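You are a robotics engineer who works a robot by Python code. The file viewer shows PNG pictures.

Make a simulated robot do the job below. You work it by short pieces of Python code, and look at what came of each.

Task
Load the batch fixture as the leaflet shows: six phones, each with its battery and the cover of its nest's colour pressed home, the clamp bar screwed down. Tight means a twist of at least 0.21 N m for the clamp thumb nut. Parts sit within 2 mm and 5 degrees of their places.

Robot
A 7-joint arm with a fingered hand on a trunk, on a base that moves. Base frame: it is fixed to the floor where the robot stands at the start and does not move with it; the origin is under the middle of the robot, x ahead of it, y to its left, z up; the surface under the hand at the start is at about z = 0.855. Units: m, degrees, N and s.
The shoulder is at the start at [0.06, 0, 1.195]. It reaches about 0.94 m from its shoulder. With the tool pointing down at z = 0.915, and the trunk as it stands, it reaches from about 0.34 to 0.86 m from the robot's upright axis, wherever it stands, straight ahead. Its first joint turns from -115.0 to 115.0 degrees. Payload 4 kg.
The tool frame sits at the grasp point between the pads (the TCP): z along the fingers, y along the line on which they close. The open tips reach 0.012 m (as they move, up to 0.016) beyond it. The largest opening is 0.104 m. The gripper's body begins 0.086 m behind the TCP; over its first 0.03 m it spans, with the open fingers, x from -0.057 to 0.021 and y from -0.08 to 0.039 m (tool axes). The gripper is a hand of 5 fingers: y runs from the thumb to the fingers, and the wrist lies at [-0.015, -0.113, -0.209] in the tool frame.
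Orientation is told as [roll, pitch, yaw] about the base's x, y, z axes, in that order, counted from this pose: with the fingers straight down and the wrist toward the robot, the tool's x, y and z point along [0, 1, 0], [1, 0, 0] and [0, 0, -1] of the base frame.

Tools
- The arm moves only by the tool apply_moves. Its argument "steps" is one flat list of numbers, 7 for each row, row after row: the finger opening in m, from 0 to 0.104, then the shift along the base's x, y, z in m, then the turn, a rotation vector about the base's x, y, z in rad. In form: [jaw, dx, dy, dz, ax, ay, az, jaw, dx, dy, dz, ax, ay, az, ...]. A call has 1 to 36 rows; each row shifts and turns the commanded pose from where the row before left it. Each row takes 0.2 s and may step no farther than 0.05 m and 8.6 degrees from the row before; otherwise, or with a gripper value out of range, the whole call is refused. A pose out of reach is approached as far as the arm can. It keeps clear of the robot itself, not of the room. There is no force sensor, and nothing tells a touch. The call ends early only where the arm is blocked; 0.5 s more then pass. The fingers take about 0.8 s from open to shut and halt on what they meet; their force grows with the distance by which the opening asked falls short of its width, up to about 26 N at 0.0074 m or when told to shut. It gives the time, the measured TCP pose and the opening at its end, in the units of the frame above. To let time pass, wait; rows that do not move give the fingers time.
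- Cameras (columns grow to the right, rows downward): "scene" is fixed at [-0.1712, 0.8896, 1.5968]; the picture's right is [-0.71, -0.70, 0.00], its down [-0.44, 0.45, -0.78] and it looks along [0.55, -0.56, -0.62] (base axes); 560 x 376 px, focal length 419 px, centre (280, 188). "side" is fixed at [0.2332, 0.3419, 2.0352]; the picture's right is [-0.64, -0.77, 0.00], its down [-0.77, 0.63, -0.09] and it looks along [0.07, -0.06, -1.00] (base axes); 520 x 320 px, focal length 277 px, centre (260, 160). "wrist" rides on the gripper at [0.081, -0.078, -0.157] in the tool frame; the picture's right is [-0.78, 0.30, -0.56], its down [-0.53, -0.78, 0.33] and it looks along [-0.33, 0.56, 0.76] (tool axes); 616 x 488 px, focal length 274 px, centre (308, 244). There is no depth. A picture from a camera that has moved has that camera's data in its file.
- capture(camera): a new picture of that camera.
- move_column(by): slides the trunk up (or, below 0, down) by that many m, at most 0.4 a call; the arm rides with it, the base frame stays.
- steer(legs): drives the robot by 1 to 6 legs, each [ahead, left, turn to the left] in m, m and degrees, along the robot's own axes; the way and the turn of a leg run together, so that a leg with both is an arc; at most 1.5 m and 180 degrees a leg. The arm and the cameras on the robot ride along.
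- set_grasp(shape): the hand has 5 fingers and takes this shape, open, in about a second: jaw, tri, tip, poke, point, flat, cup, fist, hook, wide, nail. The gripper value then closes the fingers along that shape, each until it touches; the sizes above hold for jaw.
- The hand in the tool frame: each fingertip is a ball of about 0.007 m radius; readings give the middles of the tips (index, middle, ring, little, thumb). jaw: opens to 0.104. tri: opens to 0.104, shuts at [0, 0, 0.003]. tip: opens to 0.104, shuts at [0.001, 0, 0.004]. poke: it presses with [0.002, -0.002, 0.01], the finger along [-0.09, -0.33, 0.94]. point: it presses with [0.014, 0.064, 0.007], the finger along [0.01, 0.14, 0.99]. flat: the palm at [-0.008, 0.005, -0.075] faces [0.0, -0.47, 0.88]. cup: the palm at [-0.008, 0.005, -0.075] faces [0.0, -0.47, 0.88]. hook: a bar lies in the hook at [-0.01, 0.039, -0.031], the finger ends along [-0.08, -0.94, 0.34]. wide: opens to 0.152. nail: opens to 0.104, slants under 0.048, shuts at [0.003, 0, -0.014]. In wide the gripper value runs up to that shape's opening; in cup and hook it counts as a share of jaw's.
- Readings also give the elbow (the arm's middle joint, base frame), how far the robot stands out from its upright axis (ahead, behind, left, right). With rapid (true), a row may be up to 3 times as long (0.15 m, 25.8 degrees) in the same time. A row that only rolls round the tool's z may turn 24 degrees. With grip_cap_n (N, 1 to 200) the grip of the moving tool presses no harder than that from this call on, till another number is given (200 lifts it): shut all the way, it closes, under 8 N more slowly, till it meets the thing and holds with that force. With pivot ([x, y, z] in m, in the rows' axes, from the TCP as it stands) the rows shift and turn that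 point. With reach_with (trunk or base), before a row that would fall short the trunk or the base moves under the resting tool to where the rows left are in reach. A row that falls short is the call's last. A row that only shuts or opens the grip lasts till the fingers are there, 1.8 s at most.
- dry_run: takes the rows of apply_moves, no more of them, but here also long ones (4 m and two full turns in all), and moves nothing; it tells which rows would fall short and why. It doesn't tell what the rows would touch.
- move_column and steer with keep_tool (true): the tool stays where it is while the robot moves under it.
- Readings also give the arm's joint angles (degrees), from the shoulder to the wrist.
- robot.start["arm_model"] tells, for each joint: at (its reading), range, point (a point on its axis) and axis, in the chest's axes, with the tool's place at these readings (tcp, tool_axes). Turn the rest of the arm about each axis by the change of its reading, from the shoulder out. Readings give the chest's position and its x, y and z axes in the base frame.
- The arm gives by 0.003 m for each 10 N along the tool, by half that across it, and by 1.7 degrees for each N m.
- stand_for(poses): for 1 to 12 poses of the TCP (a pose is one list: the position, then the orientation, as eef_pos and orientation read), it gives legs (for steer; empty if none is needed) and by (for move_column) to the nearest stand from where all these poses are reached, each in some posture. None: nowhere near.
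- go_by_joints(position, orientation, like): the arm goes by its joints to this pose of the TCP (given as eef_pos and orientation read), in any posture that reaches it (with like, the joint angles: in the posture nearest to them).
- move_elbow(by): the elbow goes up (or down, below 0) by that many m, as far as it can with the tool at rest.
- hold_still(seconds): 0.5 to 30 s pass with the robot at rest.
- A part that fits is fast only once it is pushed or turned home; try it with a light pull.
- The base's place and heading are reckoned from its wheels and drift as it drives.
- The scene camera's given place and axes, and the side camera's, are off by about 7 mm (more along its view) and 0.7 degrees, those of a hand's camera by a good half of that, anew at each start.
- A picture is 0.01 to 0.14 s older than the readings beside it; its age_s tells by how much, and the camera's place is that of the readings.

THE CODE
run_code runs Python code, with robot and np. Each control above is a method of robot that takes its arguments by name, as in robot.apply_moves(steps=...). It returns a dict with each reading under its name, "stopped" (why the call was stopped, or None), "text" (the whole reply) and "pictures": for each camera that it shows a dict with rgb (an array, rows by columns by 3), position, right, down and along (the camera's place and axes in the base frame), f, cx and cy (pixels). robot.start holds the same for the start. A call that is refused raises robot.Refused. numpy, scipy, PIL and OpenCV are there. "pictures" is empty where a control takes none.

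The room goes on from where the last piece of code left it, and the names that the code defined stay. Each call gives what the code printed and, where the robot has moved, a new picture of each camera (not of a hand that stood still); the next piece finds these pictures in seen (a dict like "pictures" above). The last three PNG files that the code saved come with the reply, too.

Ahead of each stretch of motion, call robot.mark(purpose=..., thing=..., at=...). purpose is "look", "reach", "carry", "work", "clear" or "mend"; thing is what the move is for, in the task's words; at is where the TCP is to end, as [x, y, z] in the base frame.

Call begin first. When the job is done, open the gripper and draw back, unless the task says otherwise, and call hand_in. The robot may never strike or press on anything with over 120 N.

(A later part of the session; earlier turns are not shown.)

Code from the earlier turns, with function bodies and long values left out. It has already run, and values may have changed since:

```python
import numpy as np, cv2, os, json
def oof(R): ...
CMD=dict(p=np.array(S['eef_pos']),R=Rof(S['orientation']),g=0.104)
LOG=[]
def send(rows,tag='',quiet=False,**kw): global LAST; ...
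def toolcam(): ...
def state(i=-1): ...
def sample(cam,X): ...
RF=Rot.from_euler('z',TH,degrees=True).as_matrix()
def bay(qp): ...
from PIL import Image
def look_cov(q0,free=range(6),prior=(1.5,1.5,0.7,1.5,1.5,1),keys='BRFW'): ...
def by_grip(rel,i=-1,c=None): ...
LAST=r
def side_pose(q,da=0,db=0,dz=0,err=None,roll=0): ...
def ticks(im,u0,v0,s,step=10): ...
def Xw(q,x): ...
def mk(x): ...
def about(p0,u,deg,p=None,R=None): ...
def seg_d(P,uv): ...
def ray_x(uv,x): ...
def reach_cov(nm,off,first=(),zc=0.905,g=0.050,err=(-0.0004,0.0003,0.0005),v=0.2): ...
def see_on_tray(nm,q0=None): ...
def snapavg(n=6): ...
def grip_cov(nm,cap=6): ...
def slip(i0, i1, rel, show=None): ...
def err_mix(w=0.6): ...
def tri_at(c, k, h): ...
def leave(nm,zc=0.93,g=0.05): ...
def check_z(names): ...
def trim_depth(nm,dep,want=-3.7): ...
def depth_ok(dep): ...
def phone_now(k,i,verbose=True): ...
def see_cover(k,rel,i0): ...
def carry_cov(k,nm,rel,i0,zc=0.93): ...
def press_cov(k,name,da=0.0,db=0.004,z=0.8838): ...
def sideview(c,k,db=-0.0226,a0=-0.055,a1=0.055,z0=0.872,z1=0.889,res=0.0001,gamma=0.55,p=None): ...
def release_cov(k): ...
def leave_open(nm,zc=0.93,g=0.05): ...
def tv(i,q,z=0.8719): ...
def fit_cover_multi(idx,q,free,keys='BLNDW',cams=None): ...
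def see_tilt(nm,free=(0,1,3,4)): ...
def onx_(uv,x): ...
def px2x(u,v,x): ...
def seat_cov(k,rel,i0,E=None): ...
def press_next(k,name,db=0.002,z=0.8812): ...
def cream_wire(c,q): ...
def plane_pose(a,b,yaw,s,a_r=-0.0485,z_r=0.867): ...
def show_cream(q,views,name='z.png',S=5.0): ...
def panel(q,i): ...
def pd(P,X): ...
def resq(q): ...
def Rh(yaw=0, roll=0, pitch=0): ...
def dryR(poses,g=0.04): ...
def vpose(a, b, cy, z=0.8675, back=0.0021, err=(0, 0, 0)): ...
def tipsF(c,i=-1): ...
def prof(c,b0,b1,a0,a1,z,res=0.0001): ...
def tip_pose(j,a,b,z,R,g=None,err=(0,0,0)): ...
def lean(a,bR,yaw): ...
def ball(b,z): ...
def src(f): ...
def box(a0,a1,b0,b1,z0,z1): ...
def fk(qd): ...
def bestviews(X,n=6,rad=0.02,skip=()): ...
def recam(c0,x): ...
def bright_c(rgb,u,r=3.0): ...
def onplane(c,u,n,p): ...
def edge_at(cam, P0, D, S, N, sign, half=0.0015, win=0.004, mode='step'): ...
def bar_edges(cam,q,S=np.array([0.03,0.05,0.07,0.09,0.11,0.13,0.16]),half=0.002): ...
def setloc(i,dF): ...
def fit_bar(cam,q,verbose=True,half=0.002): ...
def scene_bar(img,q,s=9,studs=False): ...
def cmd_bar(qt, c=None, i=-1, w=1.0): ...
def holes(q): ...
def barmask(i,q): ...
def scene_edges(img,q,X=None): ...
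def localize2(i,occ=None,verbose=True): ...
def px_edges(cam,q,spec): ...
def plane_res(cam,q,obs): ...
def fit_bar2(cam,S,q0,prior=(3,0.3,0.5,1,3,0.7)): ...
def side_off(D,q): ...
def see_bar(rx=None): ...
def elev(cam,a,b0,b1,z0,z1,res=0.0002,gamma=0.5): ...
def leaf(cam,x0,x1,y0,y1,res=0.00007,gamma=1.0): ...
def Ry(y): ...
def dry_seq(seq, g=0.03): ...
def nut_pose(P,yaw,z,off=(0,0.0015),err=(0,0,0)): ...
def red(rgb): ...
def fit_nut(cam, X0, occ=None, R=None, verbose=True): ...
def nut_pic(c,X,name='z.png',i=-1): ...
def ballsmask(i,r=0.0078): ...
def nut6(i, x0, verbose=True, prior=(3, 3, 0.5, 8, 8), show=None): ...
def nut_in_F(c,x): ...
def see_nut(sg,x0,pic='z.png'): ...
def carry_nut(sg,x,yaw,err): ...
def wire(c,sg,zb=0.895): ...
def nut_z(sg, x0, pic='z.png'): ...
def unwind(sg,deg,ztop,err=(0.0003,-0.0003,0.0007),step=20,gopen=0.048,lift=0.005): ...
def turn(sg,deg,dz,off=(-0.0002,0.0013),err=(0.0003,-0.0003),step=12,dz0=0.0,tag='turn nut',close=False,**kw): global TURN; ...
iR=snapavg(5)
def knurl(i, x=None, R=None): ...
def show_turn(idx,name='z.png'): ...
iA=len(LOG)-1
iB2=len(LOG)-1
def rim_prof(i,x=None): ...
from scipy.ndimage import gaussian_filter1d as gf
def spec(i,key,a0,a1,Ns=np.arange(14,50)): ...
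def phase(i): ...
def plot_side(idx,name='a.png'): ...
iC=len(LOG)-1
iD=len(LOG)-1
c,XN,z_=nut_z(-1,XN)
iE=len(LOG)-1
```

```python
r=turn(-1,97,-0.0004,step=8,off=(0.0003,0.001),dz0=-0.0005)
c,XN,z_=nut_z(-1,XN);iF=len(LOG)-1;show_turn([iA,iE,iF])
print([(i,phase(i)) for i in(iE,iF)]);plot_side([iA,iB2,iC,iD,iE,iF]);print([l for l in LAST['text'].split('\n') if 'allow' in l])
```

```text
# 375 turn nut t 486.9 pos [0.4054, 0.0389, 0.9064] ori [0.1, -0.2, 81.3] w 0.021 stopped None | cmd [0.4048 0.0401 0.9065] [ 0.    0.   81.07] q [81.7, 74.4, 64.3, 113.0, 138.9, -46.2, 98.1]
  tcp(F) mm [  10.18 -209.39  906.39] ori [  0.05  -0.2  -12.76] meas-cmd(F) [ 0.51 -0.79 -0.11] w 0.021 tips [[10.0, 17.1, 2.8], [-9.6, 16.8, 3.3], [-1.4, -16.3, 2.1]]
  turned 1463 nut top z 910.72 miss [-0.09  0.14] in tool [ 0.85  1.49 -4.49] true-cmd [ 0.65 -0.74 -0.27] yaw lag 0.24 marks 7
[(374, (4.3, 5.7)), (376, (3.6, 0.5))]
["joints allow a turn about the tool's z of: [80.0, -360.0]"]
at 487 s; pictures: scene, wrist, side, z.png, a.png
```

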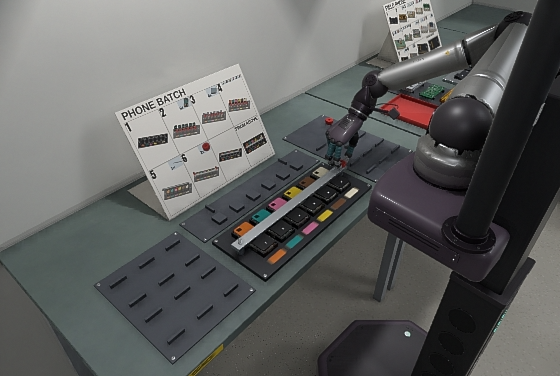

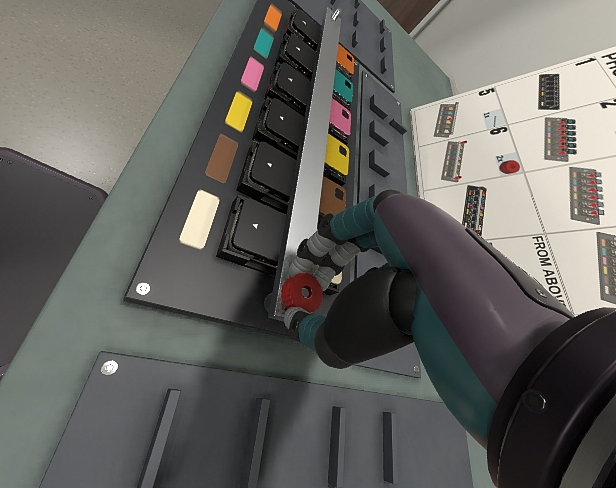

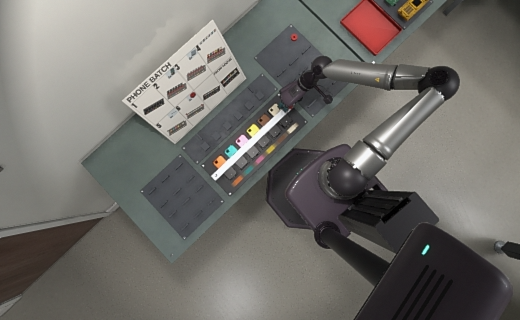

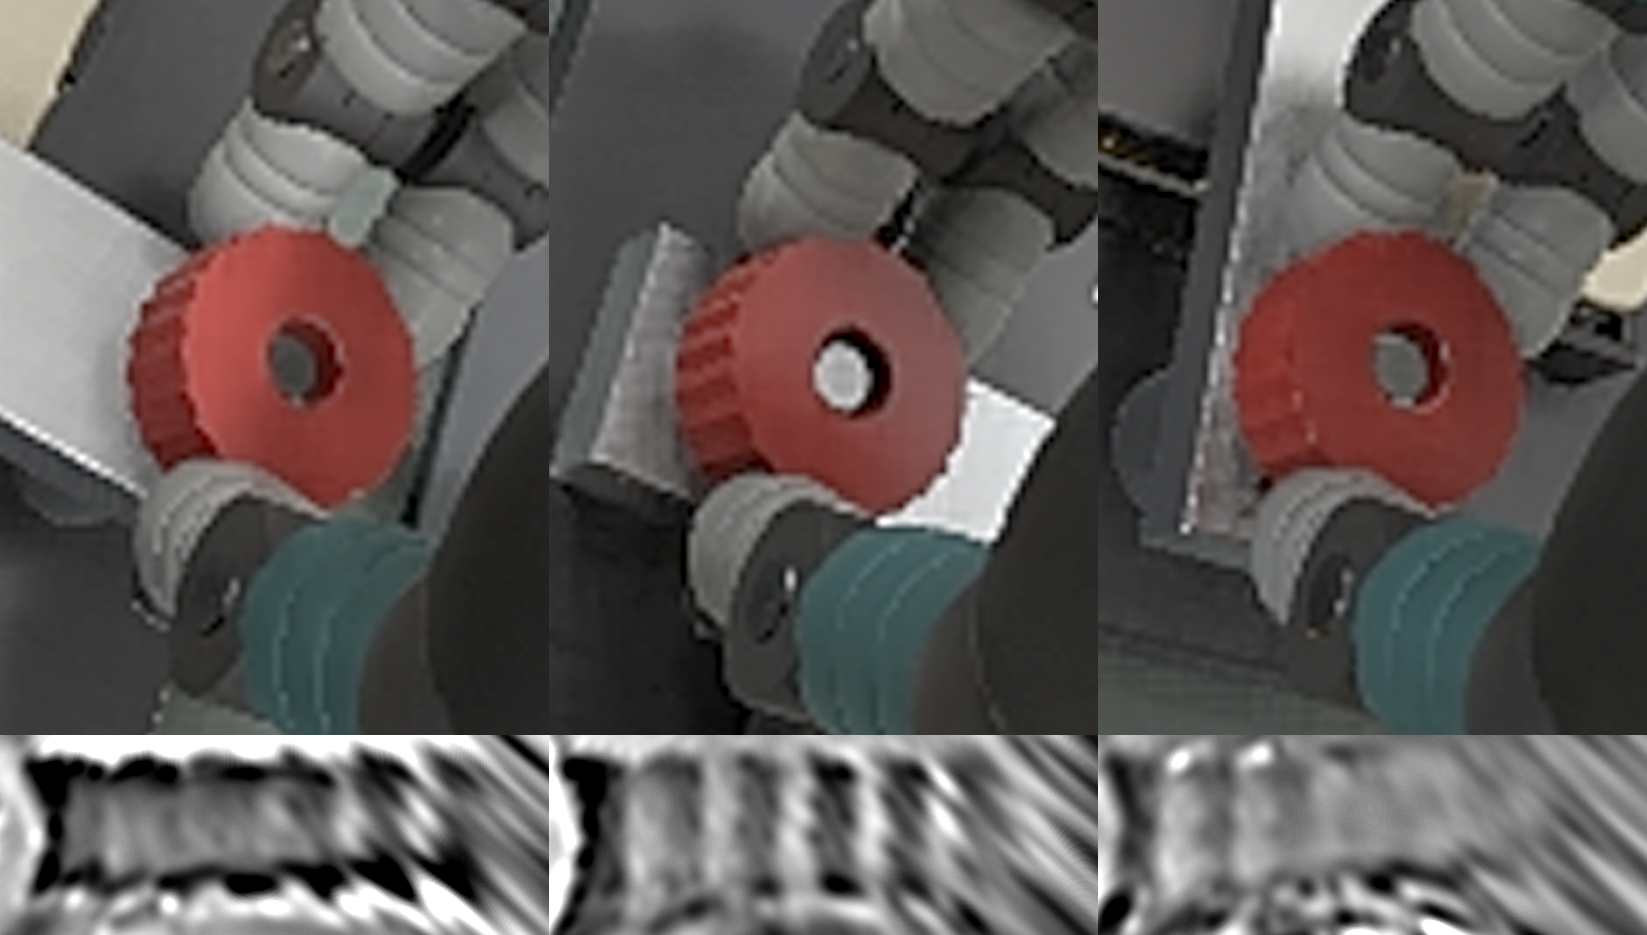

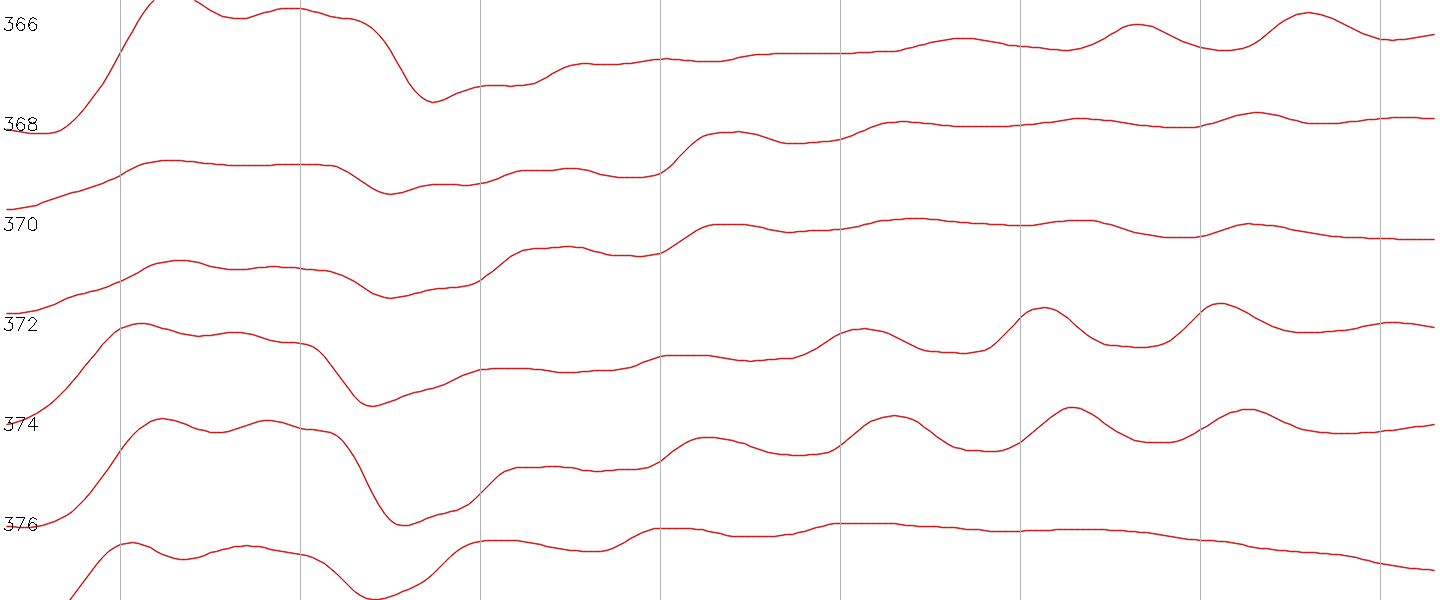

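```python
VIEWS={358:430,360:970,362:970,364:970,366:1180,368:1270,370:1292,372:1359,374:1366,376:1463}
def bore_depth(i,pic=None):
    tc=dict(toolcam());tc['rgb']=LOG[i]['pic']['rgb'];x=nut6(i,[0.0005,0.001,-0.004,0,0],prior=(3,3,0.01,0.3,0.3),verbose=False)
    C=np.array(tc['position']);v=(x[:3]-C);k=np.hypot(v[0],v[1])/v[2];e=np.r_[v[:2],0];e/=np.linalg.norm(e);f=np.array([-e[1],e[0],0])
    s=np.arange(-0.008,0.008,0.00005);out=[]
    # grey share across the bore, in the plane of the nut's top
    G=np.arange(-0.006,0.006,0.0001);P=x[:3]+G[:,None,None]*e+G[None,:,None]*f;S_=sample(tc,P)[0].astype(float)
    gq=S_[...,1]/(S_[...,0]+5);ref=np.median(gq[np.hypot(G[:,None]+0.0015,G[None,:])<0.0015]);L=np.median(S_[...,1][np.hypot(G[:,None]+0.0015,G[None,:])<0.0015])
    # far edge of the stud's flat top, by the green channel
    ang=np.radians(np.arange(-40,41,10));rs=np.arange(0.0015,0.0052,0.00005);c0=x[:3]-e*0.0015;ed=[]
    for a in ang:
        d=e*np.cos(a)+f*np.sin(a);g_=sample(tc,c0+rs[:,None]*d)[0][:,1].astype(float);gr=np.clip(-np.gradient(g_),0,None)**3;r_=(gr*rs).sum()/gr.sum()
        y=r_*np.sin(a);ed.append(r_*np.cos(a)-0.0015-np.sqrt(max(0.0031**2-y*y,0)))
    dep=-np.median(ed)/k
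    if pic is not None: pic.append(cv2.resize(S_.clip(0,255).astype(np.uint8),None,fx=1.6,fy=1.6,interpolation=cv2.INTER_CUBIC))
    return dep*1e3,np.std(ed)*1e3/k
pp_=[]
for i,a in VIEWS.items(): print(i,a,np.round(bore_depth(i,pp_),2))
Image.fromarray((255*(np.hstack(pp_)/255.)**0.6).astype(np.uint8)).save('a.png')
```

```text
358 430 [0.26 1.37]
360 970 [3.53 0.26]
362 970 [3.64 0.1 ]
364 970 [3.41 0.08]
366 1180 [2.68 0.13]
368 1270 [2.49 0.1 ]
370 1292 [2.42 0.1 ]
372 1359 [2.11 0.24]
374 1366 [2.24 0.18]
376 1463 [1.61 0.35]
at 487 s; pictures: a.png
```

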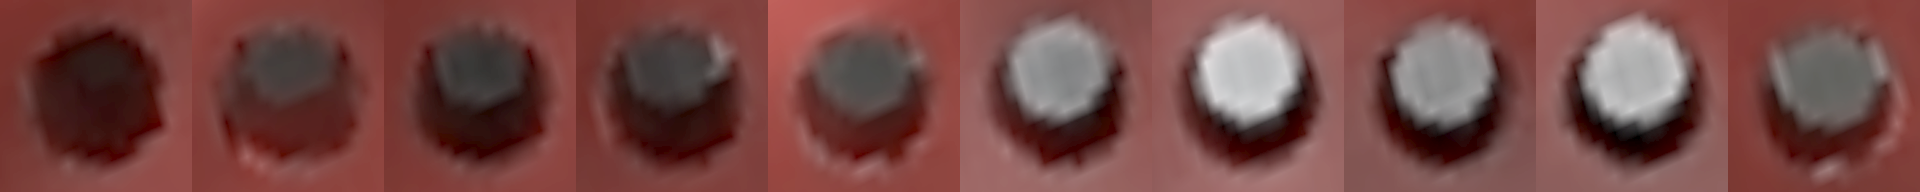

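```python
r=turn(-1,67,-0.0002,step=7,off=(0.0003,0.0012))
c,XN,z_=nut_z(-1,XN);iG=len(LOG)-1;show_turn([iE,iF,iG])
print([(i,phase(i)) for i in(iF,iG)],bore_depth(iG));plot_side([iA,iB2,iD,iE,iF,iG]);print([l for l in LAST['text'].split('\n') if 'allow' in l])
```

```text
# 377 turn nut t 489.8 pos [0.403, 0.0409, 0.9056] ori [-0.2, -0.2, 14.7] w 0.0212 stopped None | cmd [0.4036 0.0405 0.9063] [ 0.    0.   14.07] q [61.5, 46.0, 32.4, 136.0, 157.7, 20.6, 145.6]
  tcp(F) mm [   7.95 -207.14  905.97] ori [ -0.17  -0.18 -79.4 ] meas-cmd(F) [-0.52  0.92 -0.33] w 0.0212 tips [[8.9, 15.9, 2.4], [-8.6, 17.6, 2.9], [-2.7, -15.6, 2.5]]
  turned 1530 nut top z 910.27 miss [0.19 0.26] in tool [-0.08  1.38 -4.39] true-cmd [ 0.26  0.28 -0.43] yaw lag 0.57 marks 3
[(376, (3.6, 0.5)), (378, (5.5, 1.8))] (np.float64(1.460758449793815), np.float64(0.1786727811470522))
["joints allow a turn about the tool's z of: [10.0, -360.0]"]
at 490 s; pictures: scene, wrist, side, z.png, a.png
```

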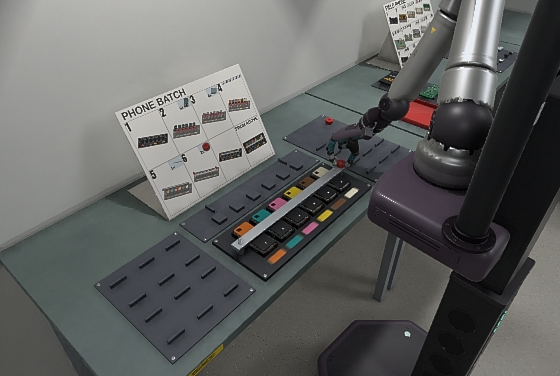

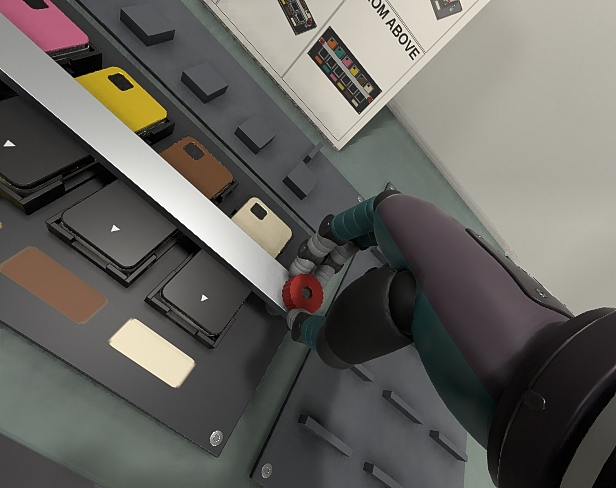

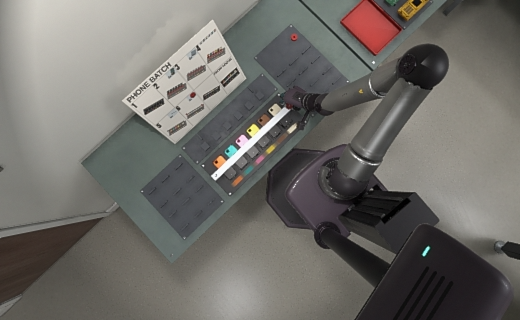

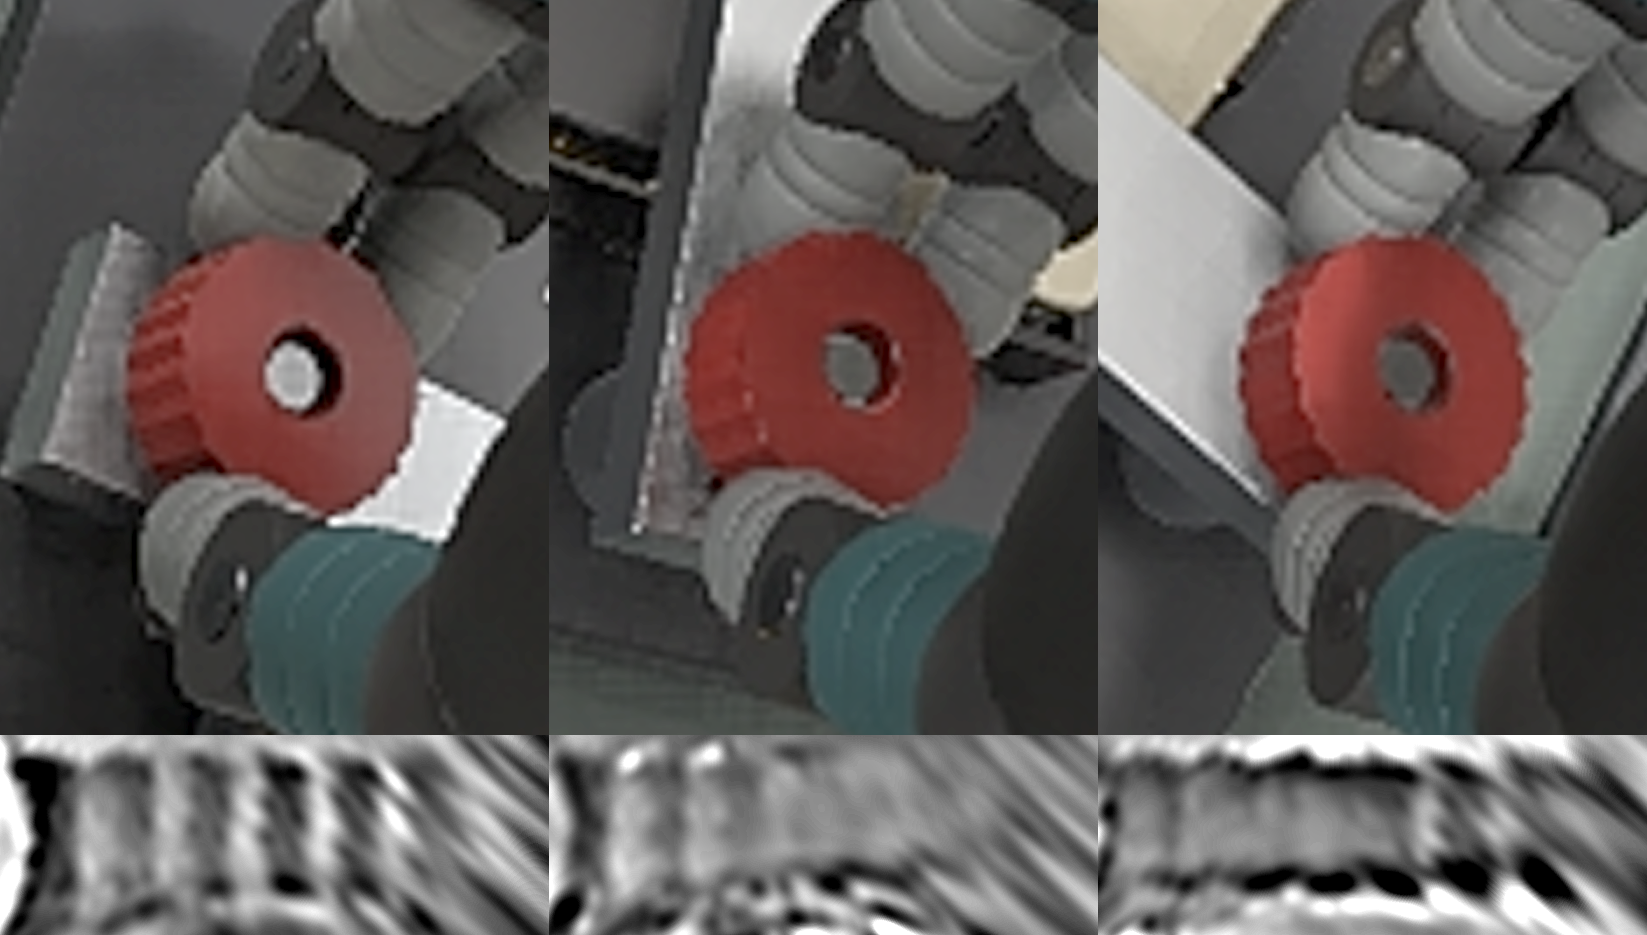

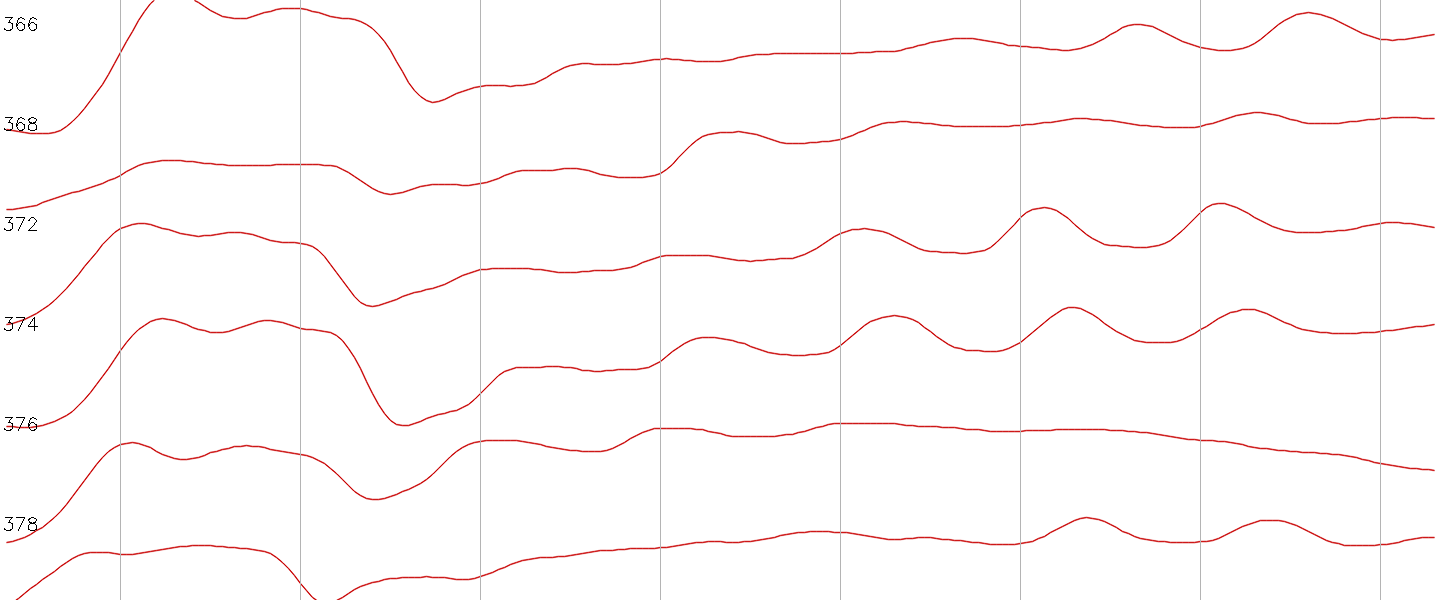

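```python
r=turn(-1,7,0,step=4,off=(0.0001,0.0012),close=True,grip_cap_n=30)
c,XN,z_=nut_z(-1,XN);iH2=len(LOG)-1;show_turn([iG,iH2])
print([(i,phase(i)) for i in(iG,iH2)],bore_depth(iH2));plot_side([iA,iF,iG,iH2]);print([l for l in LAST['text'].split('\n') if 'allow' in l])
def rim_phase(i,a0=150,a1=235):
    an,o=rim_prof(i);v=o['rim']-gf(o['rim'],16,mode='wrap');m=((an-a0)%360)<=((a1-a0)%360);w=np.zeros_like(an);idx=np.argsort((an-a0)%360)[:m.sum()];w[idx]=np.hanning(m.sum())
    F_=(v*w*np.exp(-24j*np.radians(an))).sum()/w.sum();return round(float(-np.degrees(np.angle(F_))/24),1),round(float(abs(F_)),2)
print([(i,rim_phase(i)) for i in(364,366,368,370,372,374,376,378,iH2)])
```

```text
# 379 turn nut t 491.2 pos [0.4038, 0.0389, 0.9064] ori [0.0, -0.3, 8.1] w 0.0201 stopped None | cmd [0.4035 0.0408 0.9063] [0.   0.   7.07] q [56.4, 44.5, 28.6, 137.6, 163.2, 25.7, 149.0]
  tcp(F) mm [   8.52 -209.03  906.13] ori [ -0.02  -0.33 -85.98] meas-cmd(F) [ 0.11 -1.32 -0.17] w 0.0201 tips [[8.8, 17.0, 3.3], [-11.1, 16.3, 3.1], [-1.9, -16.1, 3.0]]
  turned 1537 nut top z 910.37 miss [0.21 0.24] in tool [ 0.75  1.81 -4.49] true-cmd [-0.02 -0.76 -0.43] yaw lag 1.01 marks 4
[(378, (5.5, 1.8)), (380, (6.0, 2.4))] (np.float64(1.6770294405556507), np.float64(0.13394380787403007))
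["joints allow a turn about the tool's z of: [10.0, -360.0]"]
[(364, (7.2, 0.64)), (366, (6.0, 0.59)), (368, (2.3, 0.81)), (370, (1.7, 0.85)), (372, (-0.6, 0.57)), (374, (2.4, 0.56)), (376, (-1.6, 0.65)), (378, (2.1, 0.9)), (380, (2.4, 1.03))]
at 491 s; pictures: scene, wrist, side, z.png, a.png
```

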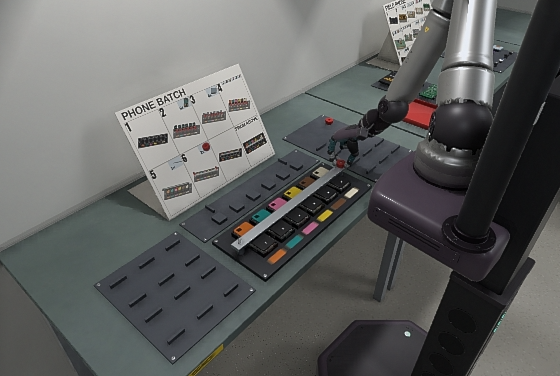

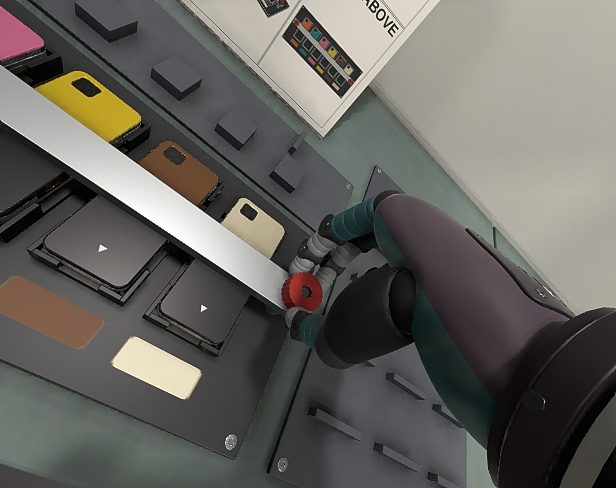

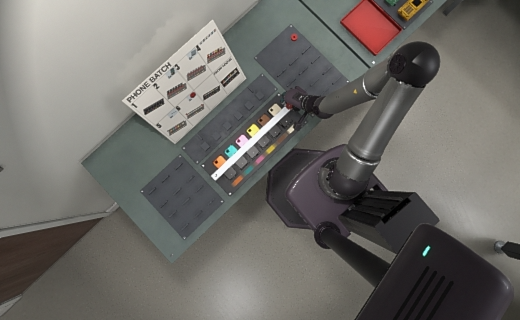

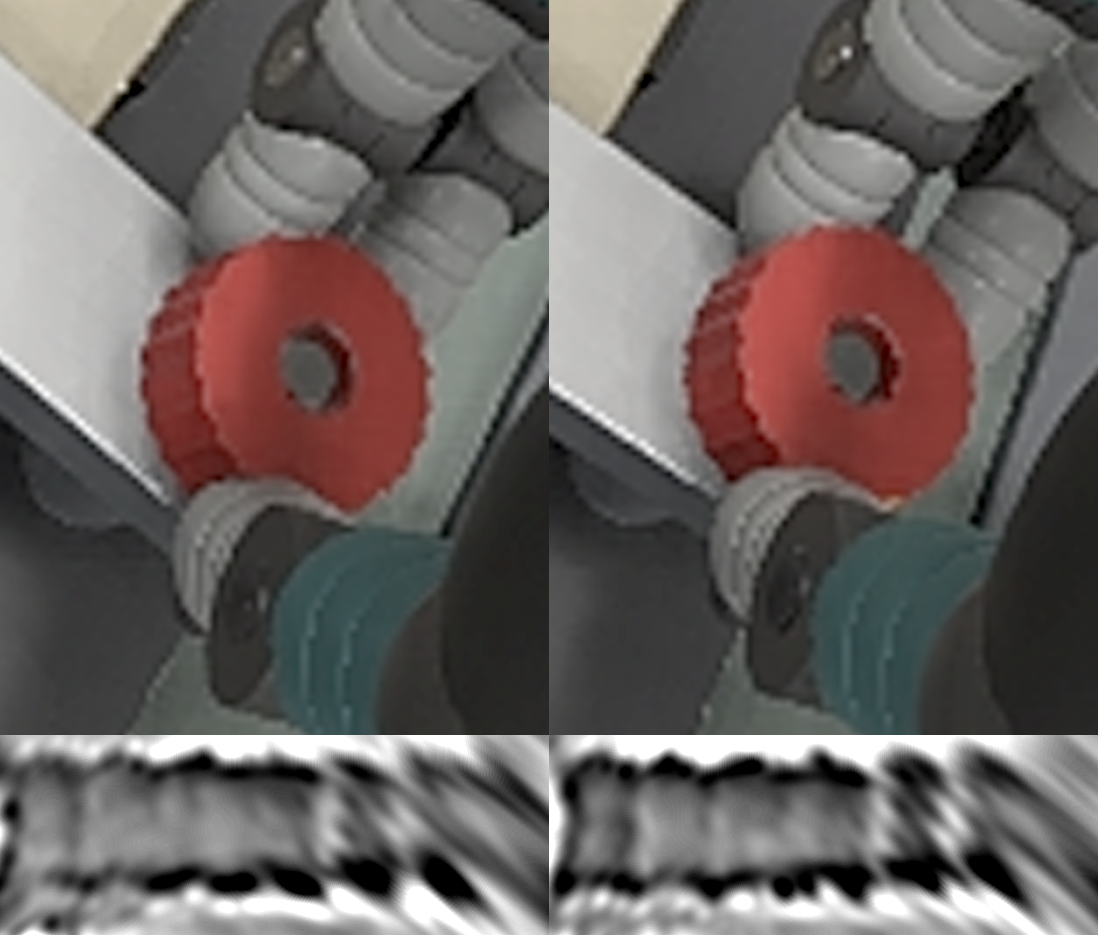

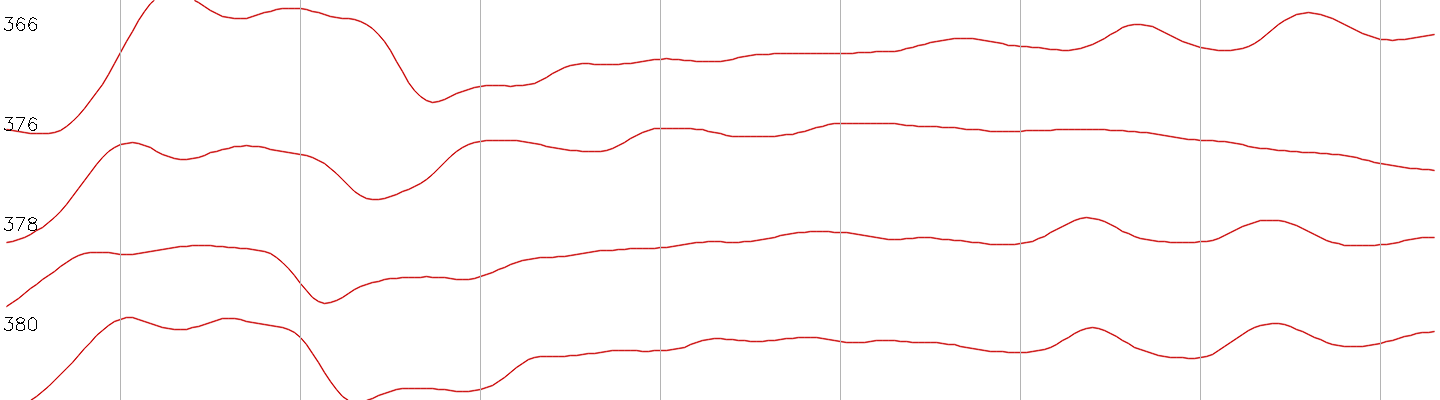

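```python
r=unwind(-1,215,0.9106)
c,x_,z_=nut_z(-1,[0,0.0013,-0.0027,0,0]);iU=len(LOG)-1
print(bore_depth(iU),phase(iU),rim_phase(iU));print([l for l in LAST['text'].split('\n') if 'allow' in l])
```

```text
# 381 swing back t 495.7 pos [0.4053, 0.0402, 0.9055] ori [-0.4, 0.0, -137.7] w 0.0399 stopped None | cmd [0.4056 0.042  0.9072] [   0.      0.   -137.93] q [47.5, 74.3, 63.7, 109.0, 106.1, -96.7, 11.7]
  tcp(F) mm [  10.96 -208.29  905.44] ori [  -0.47   -0.04 -231.81] meas-cmd(F) [ 0.34 -1.54 -1.76] w 0.0399 tips [[9.5, 25.6, 3.0], [-9.0, 26.0, 2.9], [0.8, -28.2, 3.2]]
  turned 1537 nut top z 910.09 miss [0.05 0.32] in tool [-0.28 -0.85 -4.32] true-cmd [-1.19 -1.52 -1.43] yaw lag 0.22 marks 4
(np.float64(1.6477796614990907), np.float64(0.15299200971041238)) (-4.4, 1.3) (6.8, 0.76)
["joints allow a turn about the tool's z of: [220.0, -360.0]"]
at 496 s; pictures: scene, wrist, side
```

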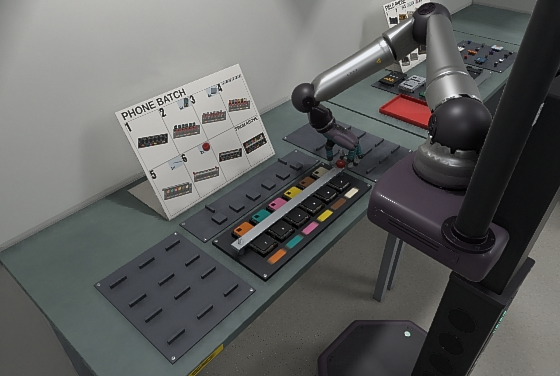

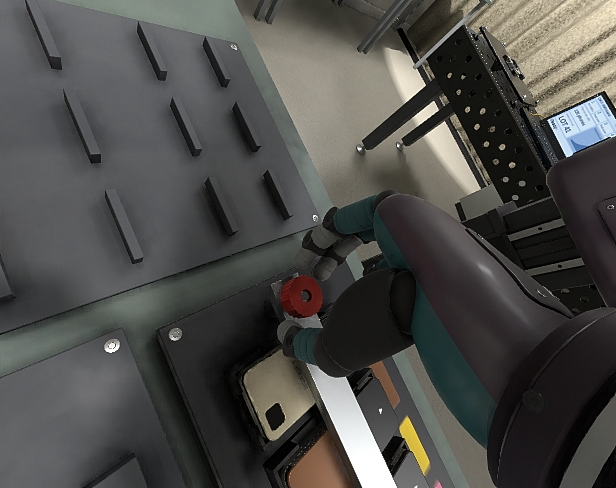

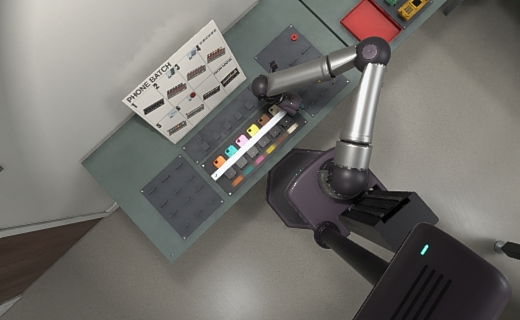

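```python
robot.mark(purpose='work',thing='screw the thumb nut tight',at=list(CMD['p']))
d=RF@np.array([0.0008,0.0009,0.0008])
send([[0.036,*d,0,0,0],[0.032,0,0,0,0,0,0],[0.008,0,0,0,0,0,0]],'grip nut',grip_cap_n=30);state()
c,x_,z_=nut_z(-1,[0,0.0013,-0.004,0,0]);iV=len(LOG)-1;yaws={iV:oof(c['R'])[2]}
ER=(-0.0005,-0.0008)
r=turn(-1,45,0,step=7,off=(0.0,0.001),err=ER,dz0=-0.0005)
c,XN,z_=nut_z(-1,XN);iW=len(LOG)-1;yaws[iW]=oof(c['R'])[2];show_turn([iV,iW])
print([(i,phase(i),rim_phase(i)) for i in(iU,iV,iW)],bore_depth(iW),yaws);plot_side([iU,iV,iW])
```

```text
# 383 grip nut t 497.5 pos [0.4058, 0.041, 0.9063] ori [-0.3, 0.0, -137.8] w 0.0182 stopped None | cmd [0.4064 0.0429 0.908 ] [   0.      0.   -137.93] q [47.3, 74.3, 63.8, 108.9, 106.2, -96.7, 11.8]
  tcp(F) mm [  11.83 -207.69  906.43] ori [  -0.37    0.02 -231.86] meas-cmd(F) [ 0.4  -1.84 -1.57] w 0.0182 tips [[8.9, 16.9, 3.5], [-8.7, 17.0, 3.0], [-0.8, -16.4, 2.8]]
  turned 1537 nut top z 910.30 miss [0.03 0.18] in tool [ 0.19  0.69 -4.25] true-cmd [-1.09 -1.23 -1.95] yaw lag 0.26 marks 4
# 385 turn nut t 499.8 pos [0.4074, 0.0385, 0.9066] ori [-0.1, -0.4, 177.7] w 0.0162 stopped None | cmd [0.4064 0.0416 0.9075] [  0.     0.   177.07] q [53.6, 76.7, 64.3, 99.2, 124.4, -92.2, 36.9]
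  tcp(F) mm [  11.75 -210.43  906.51] ori [-0.14 -0.41 83.65] meas-cmd(F) [ 0.36 -3.25 -0.99] w 0.0162 tips [[9.9, 14.1, 2.9], [-10.1, 17.5, 3.5], [-6.1, -15.3, 1.6]]
  turned 1582 nut top z 910.53 miss [0.02 0.02] in tool [-1.56  1.08 -4.4 ] true-cmd [-0.6  -2.31 -1.38] yaw lag 0.68 marks 4
[(382, (-4.4, 1.3), (6.8, 0.76)), (384, (-4.8, 0.7), (6.4, 0.76)), (386, (3.0, 5.6), (-0.8, 0.41))] (np.float64(1.7195853608440155), np.float64(0.19549889350980776)) {384: np.float64(-137.6688276027907), 386: np.float64(177.74843649600325)}
at 500 s; pictures: scene, wrist, side, z.png, a.png
```

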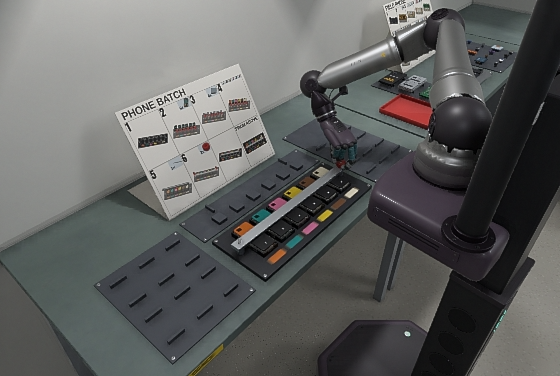

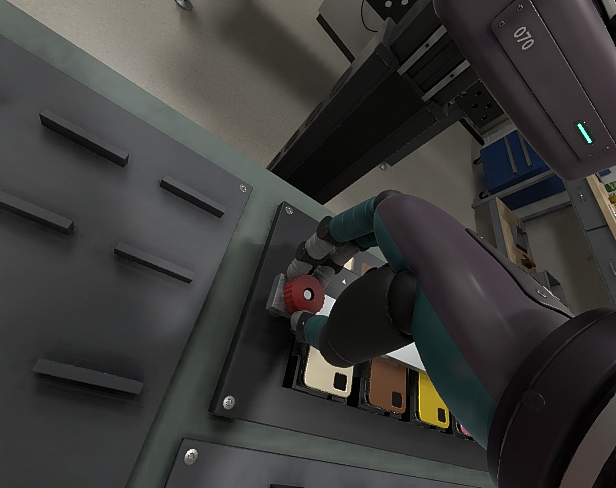

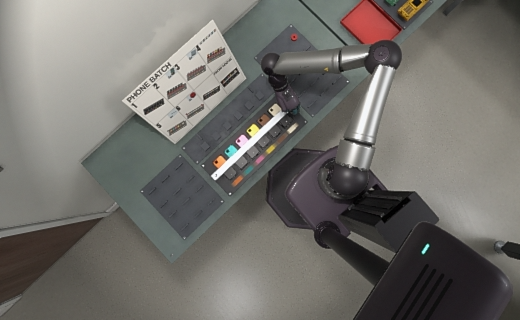

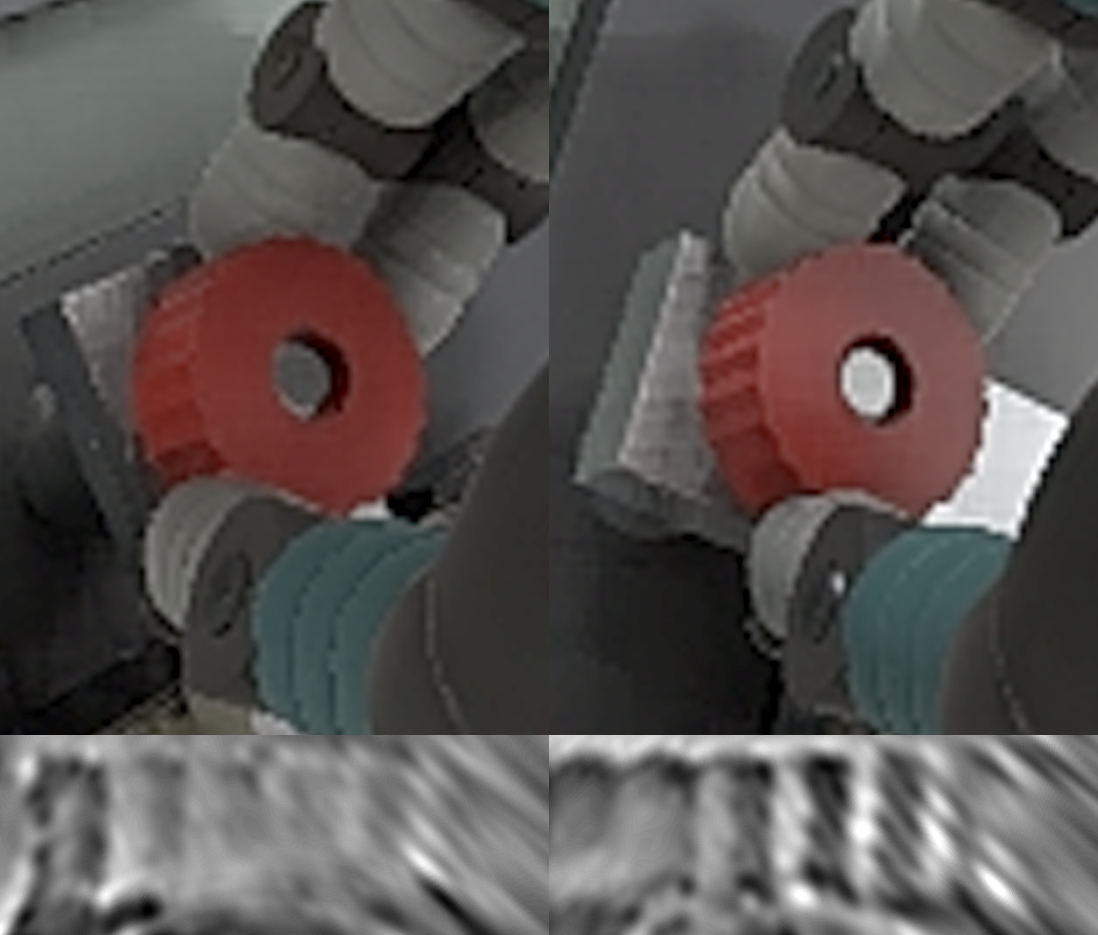

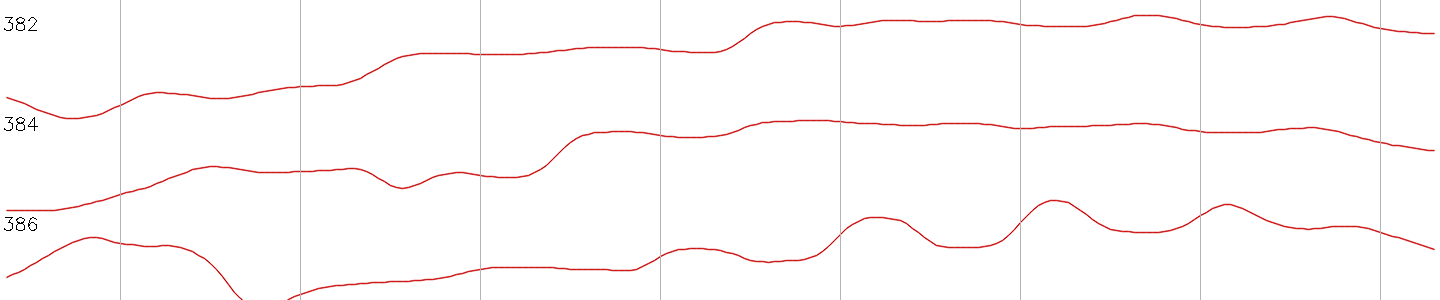

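```python
r=turn(-1,8,0,step=4,off=(0.0,0.001),err=ER)
c,XN,z_=nut_z(-1,XN);iX=len(LOG)-1;yaws[iX]=oof(c['R'])[2];show_turn([iW,iX])
print([(i,phase(i),rim_phase(i)) for i in(iW,iX)],bore_depth(iX),yaws);plot_side([iV,iW,iX])
```

```text
# 387 turn nut t 501.0 pos [0.4074, 0.0384, 0.9066] ori [-0.4, -0.3, 170.0] w 0.0168 stopped None | cmd [0.4064 0.0415 0.9075] [  0.     0.   169.07] q [55.7, 77.5, 65.0, 98.6, 126.5, -90.6, 41.5]
  tcp(F) mm [  12.09 -210.66  905.98] ori [-0.43 -0.25 75.86] meas-cmd(F) [ 0.72 -3.35 -1.52] w 0.0168 tips [[9.4, 15.5, 3.4], [-10.1, 17.5, 3.5], [-3.8, -16.3, 2.0]]
  turned 1590 nut top z 910.38 miss [-0.03 -0.02] in tool [-1.24  1.36 -4.52] true-cmd [-0.49 -2.06 -1.66] yaw lag 0.95 marks 4
[(386, (3.0, 5.6), (-0.8, 0.41)), (388, (3.9, 6.4), (1.2, 0.56))] (np.float64(1.7568686119637456), np.float64(0.1572301404953042)) {384: np.float64(-137.6688276027907), 386: np.float64(177.74843649600325), 388: np.float64(170.01693132573433)}
at 501 s; pictures: scene, wrist, side, z.png, a.png
```

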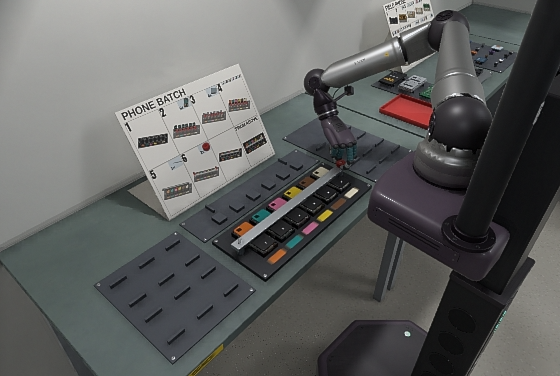

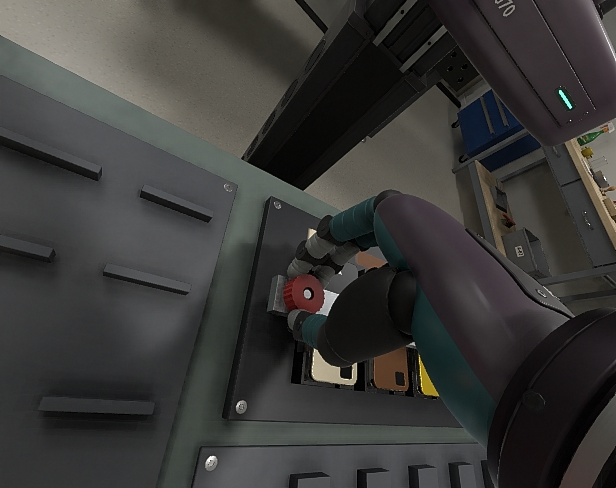

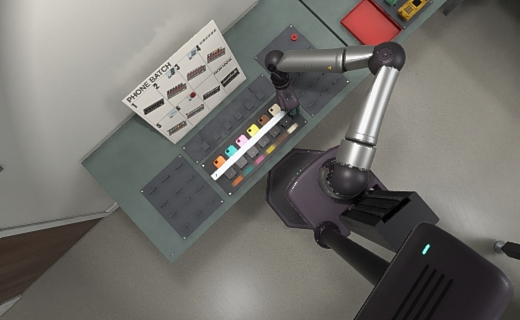

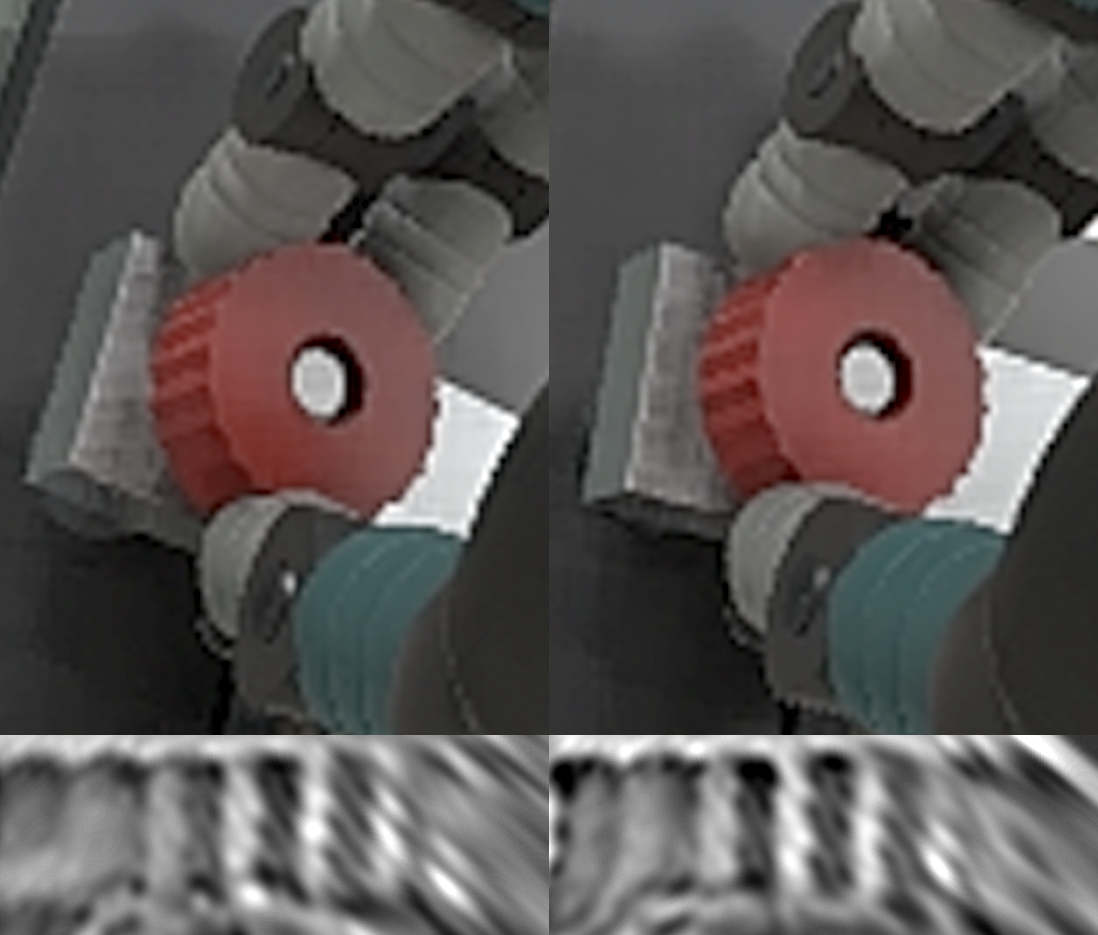

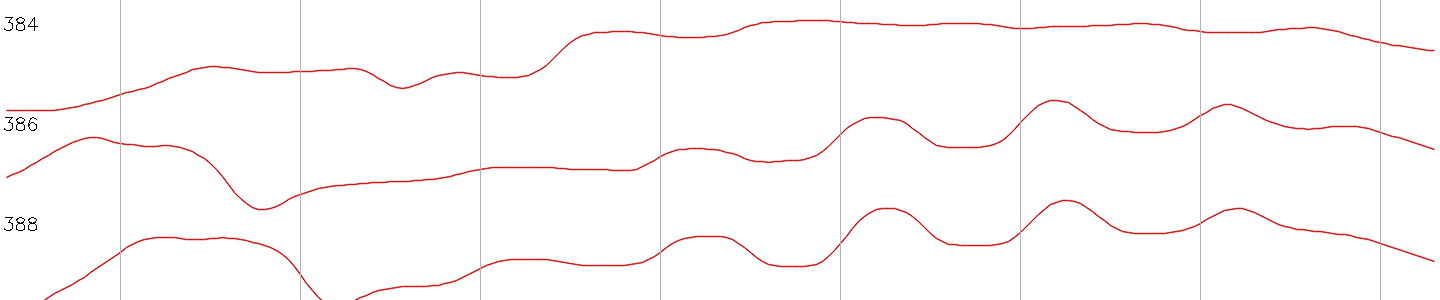

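```python
r=turn(-1,37,0,step=4.5,off=(0.0,0.001),err=ER,dz0=-0.0005)
c,XN,z_=nut_z(-1,XN);iY=len(LOG)-1;yaws[iY]=oof(c['R'])[2];show_turn([iW,iX,iY])
print([(i,phase(i),rim_phase(i)) for i in(iX,iY)],bore_depth(iY),yaws);plot_side([iV,iW,iX,iY])
```

```text
# 389 turn nut t 503.7 pos [0.3996, 0.0399, 0.9075] ori [0.1, -0.6, 132.3] w 0.0115 stopped None | cmd [0.4061 0.0409 0.907 ] [  0.     0.   132.07] q [66.2, 77.5, 64.9, 100.7, 136.5, -76.5, 64.0]
  tcp(F) mm [   4.68 -208.8   906.32] ori [ 0.07 -0.59 38.14] meas-cmd(F) [-6.34 -0.96 -0.68] w 0.0115 tips [[7.3, 8.9, 3.5], [-8.5, 14.8, 4.7], [15.2, 7.9, -5.7]]
  turned 1627 nut top z 912.46 miss [-5.49  0.73] in tool [-0.35  0.11 -6.83] true-cmd [-6.86  0.47 -1.37] yaw lag 0.19 marks 6
[(388, (3.9, 6.4), (1.2, 0.56)), (390, (-0.6, 3.0), (-3.8, 0.06))] (np.float64(3.7744972581204617), np.float64(1.0928189087976943)) {384: np.float64(-137.6688276027907), 386: np.float64(177.74843649600325), 388: np.float64(170.01693132573433), 390: np.float64(132.25812945778577)}
at 504 s; pictures: scene, wrist, side, z.png, a.png
```

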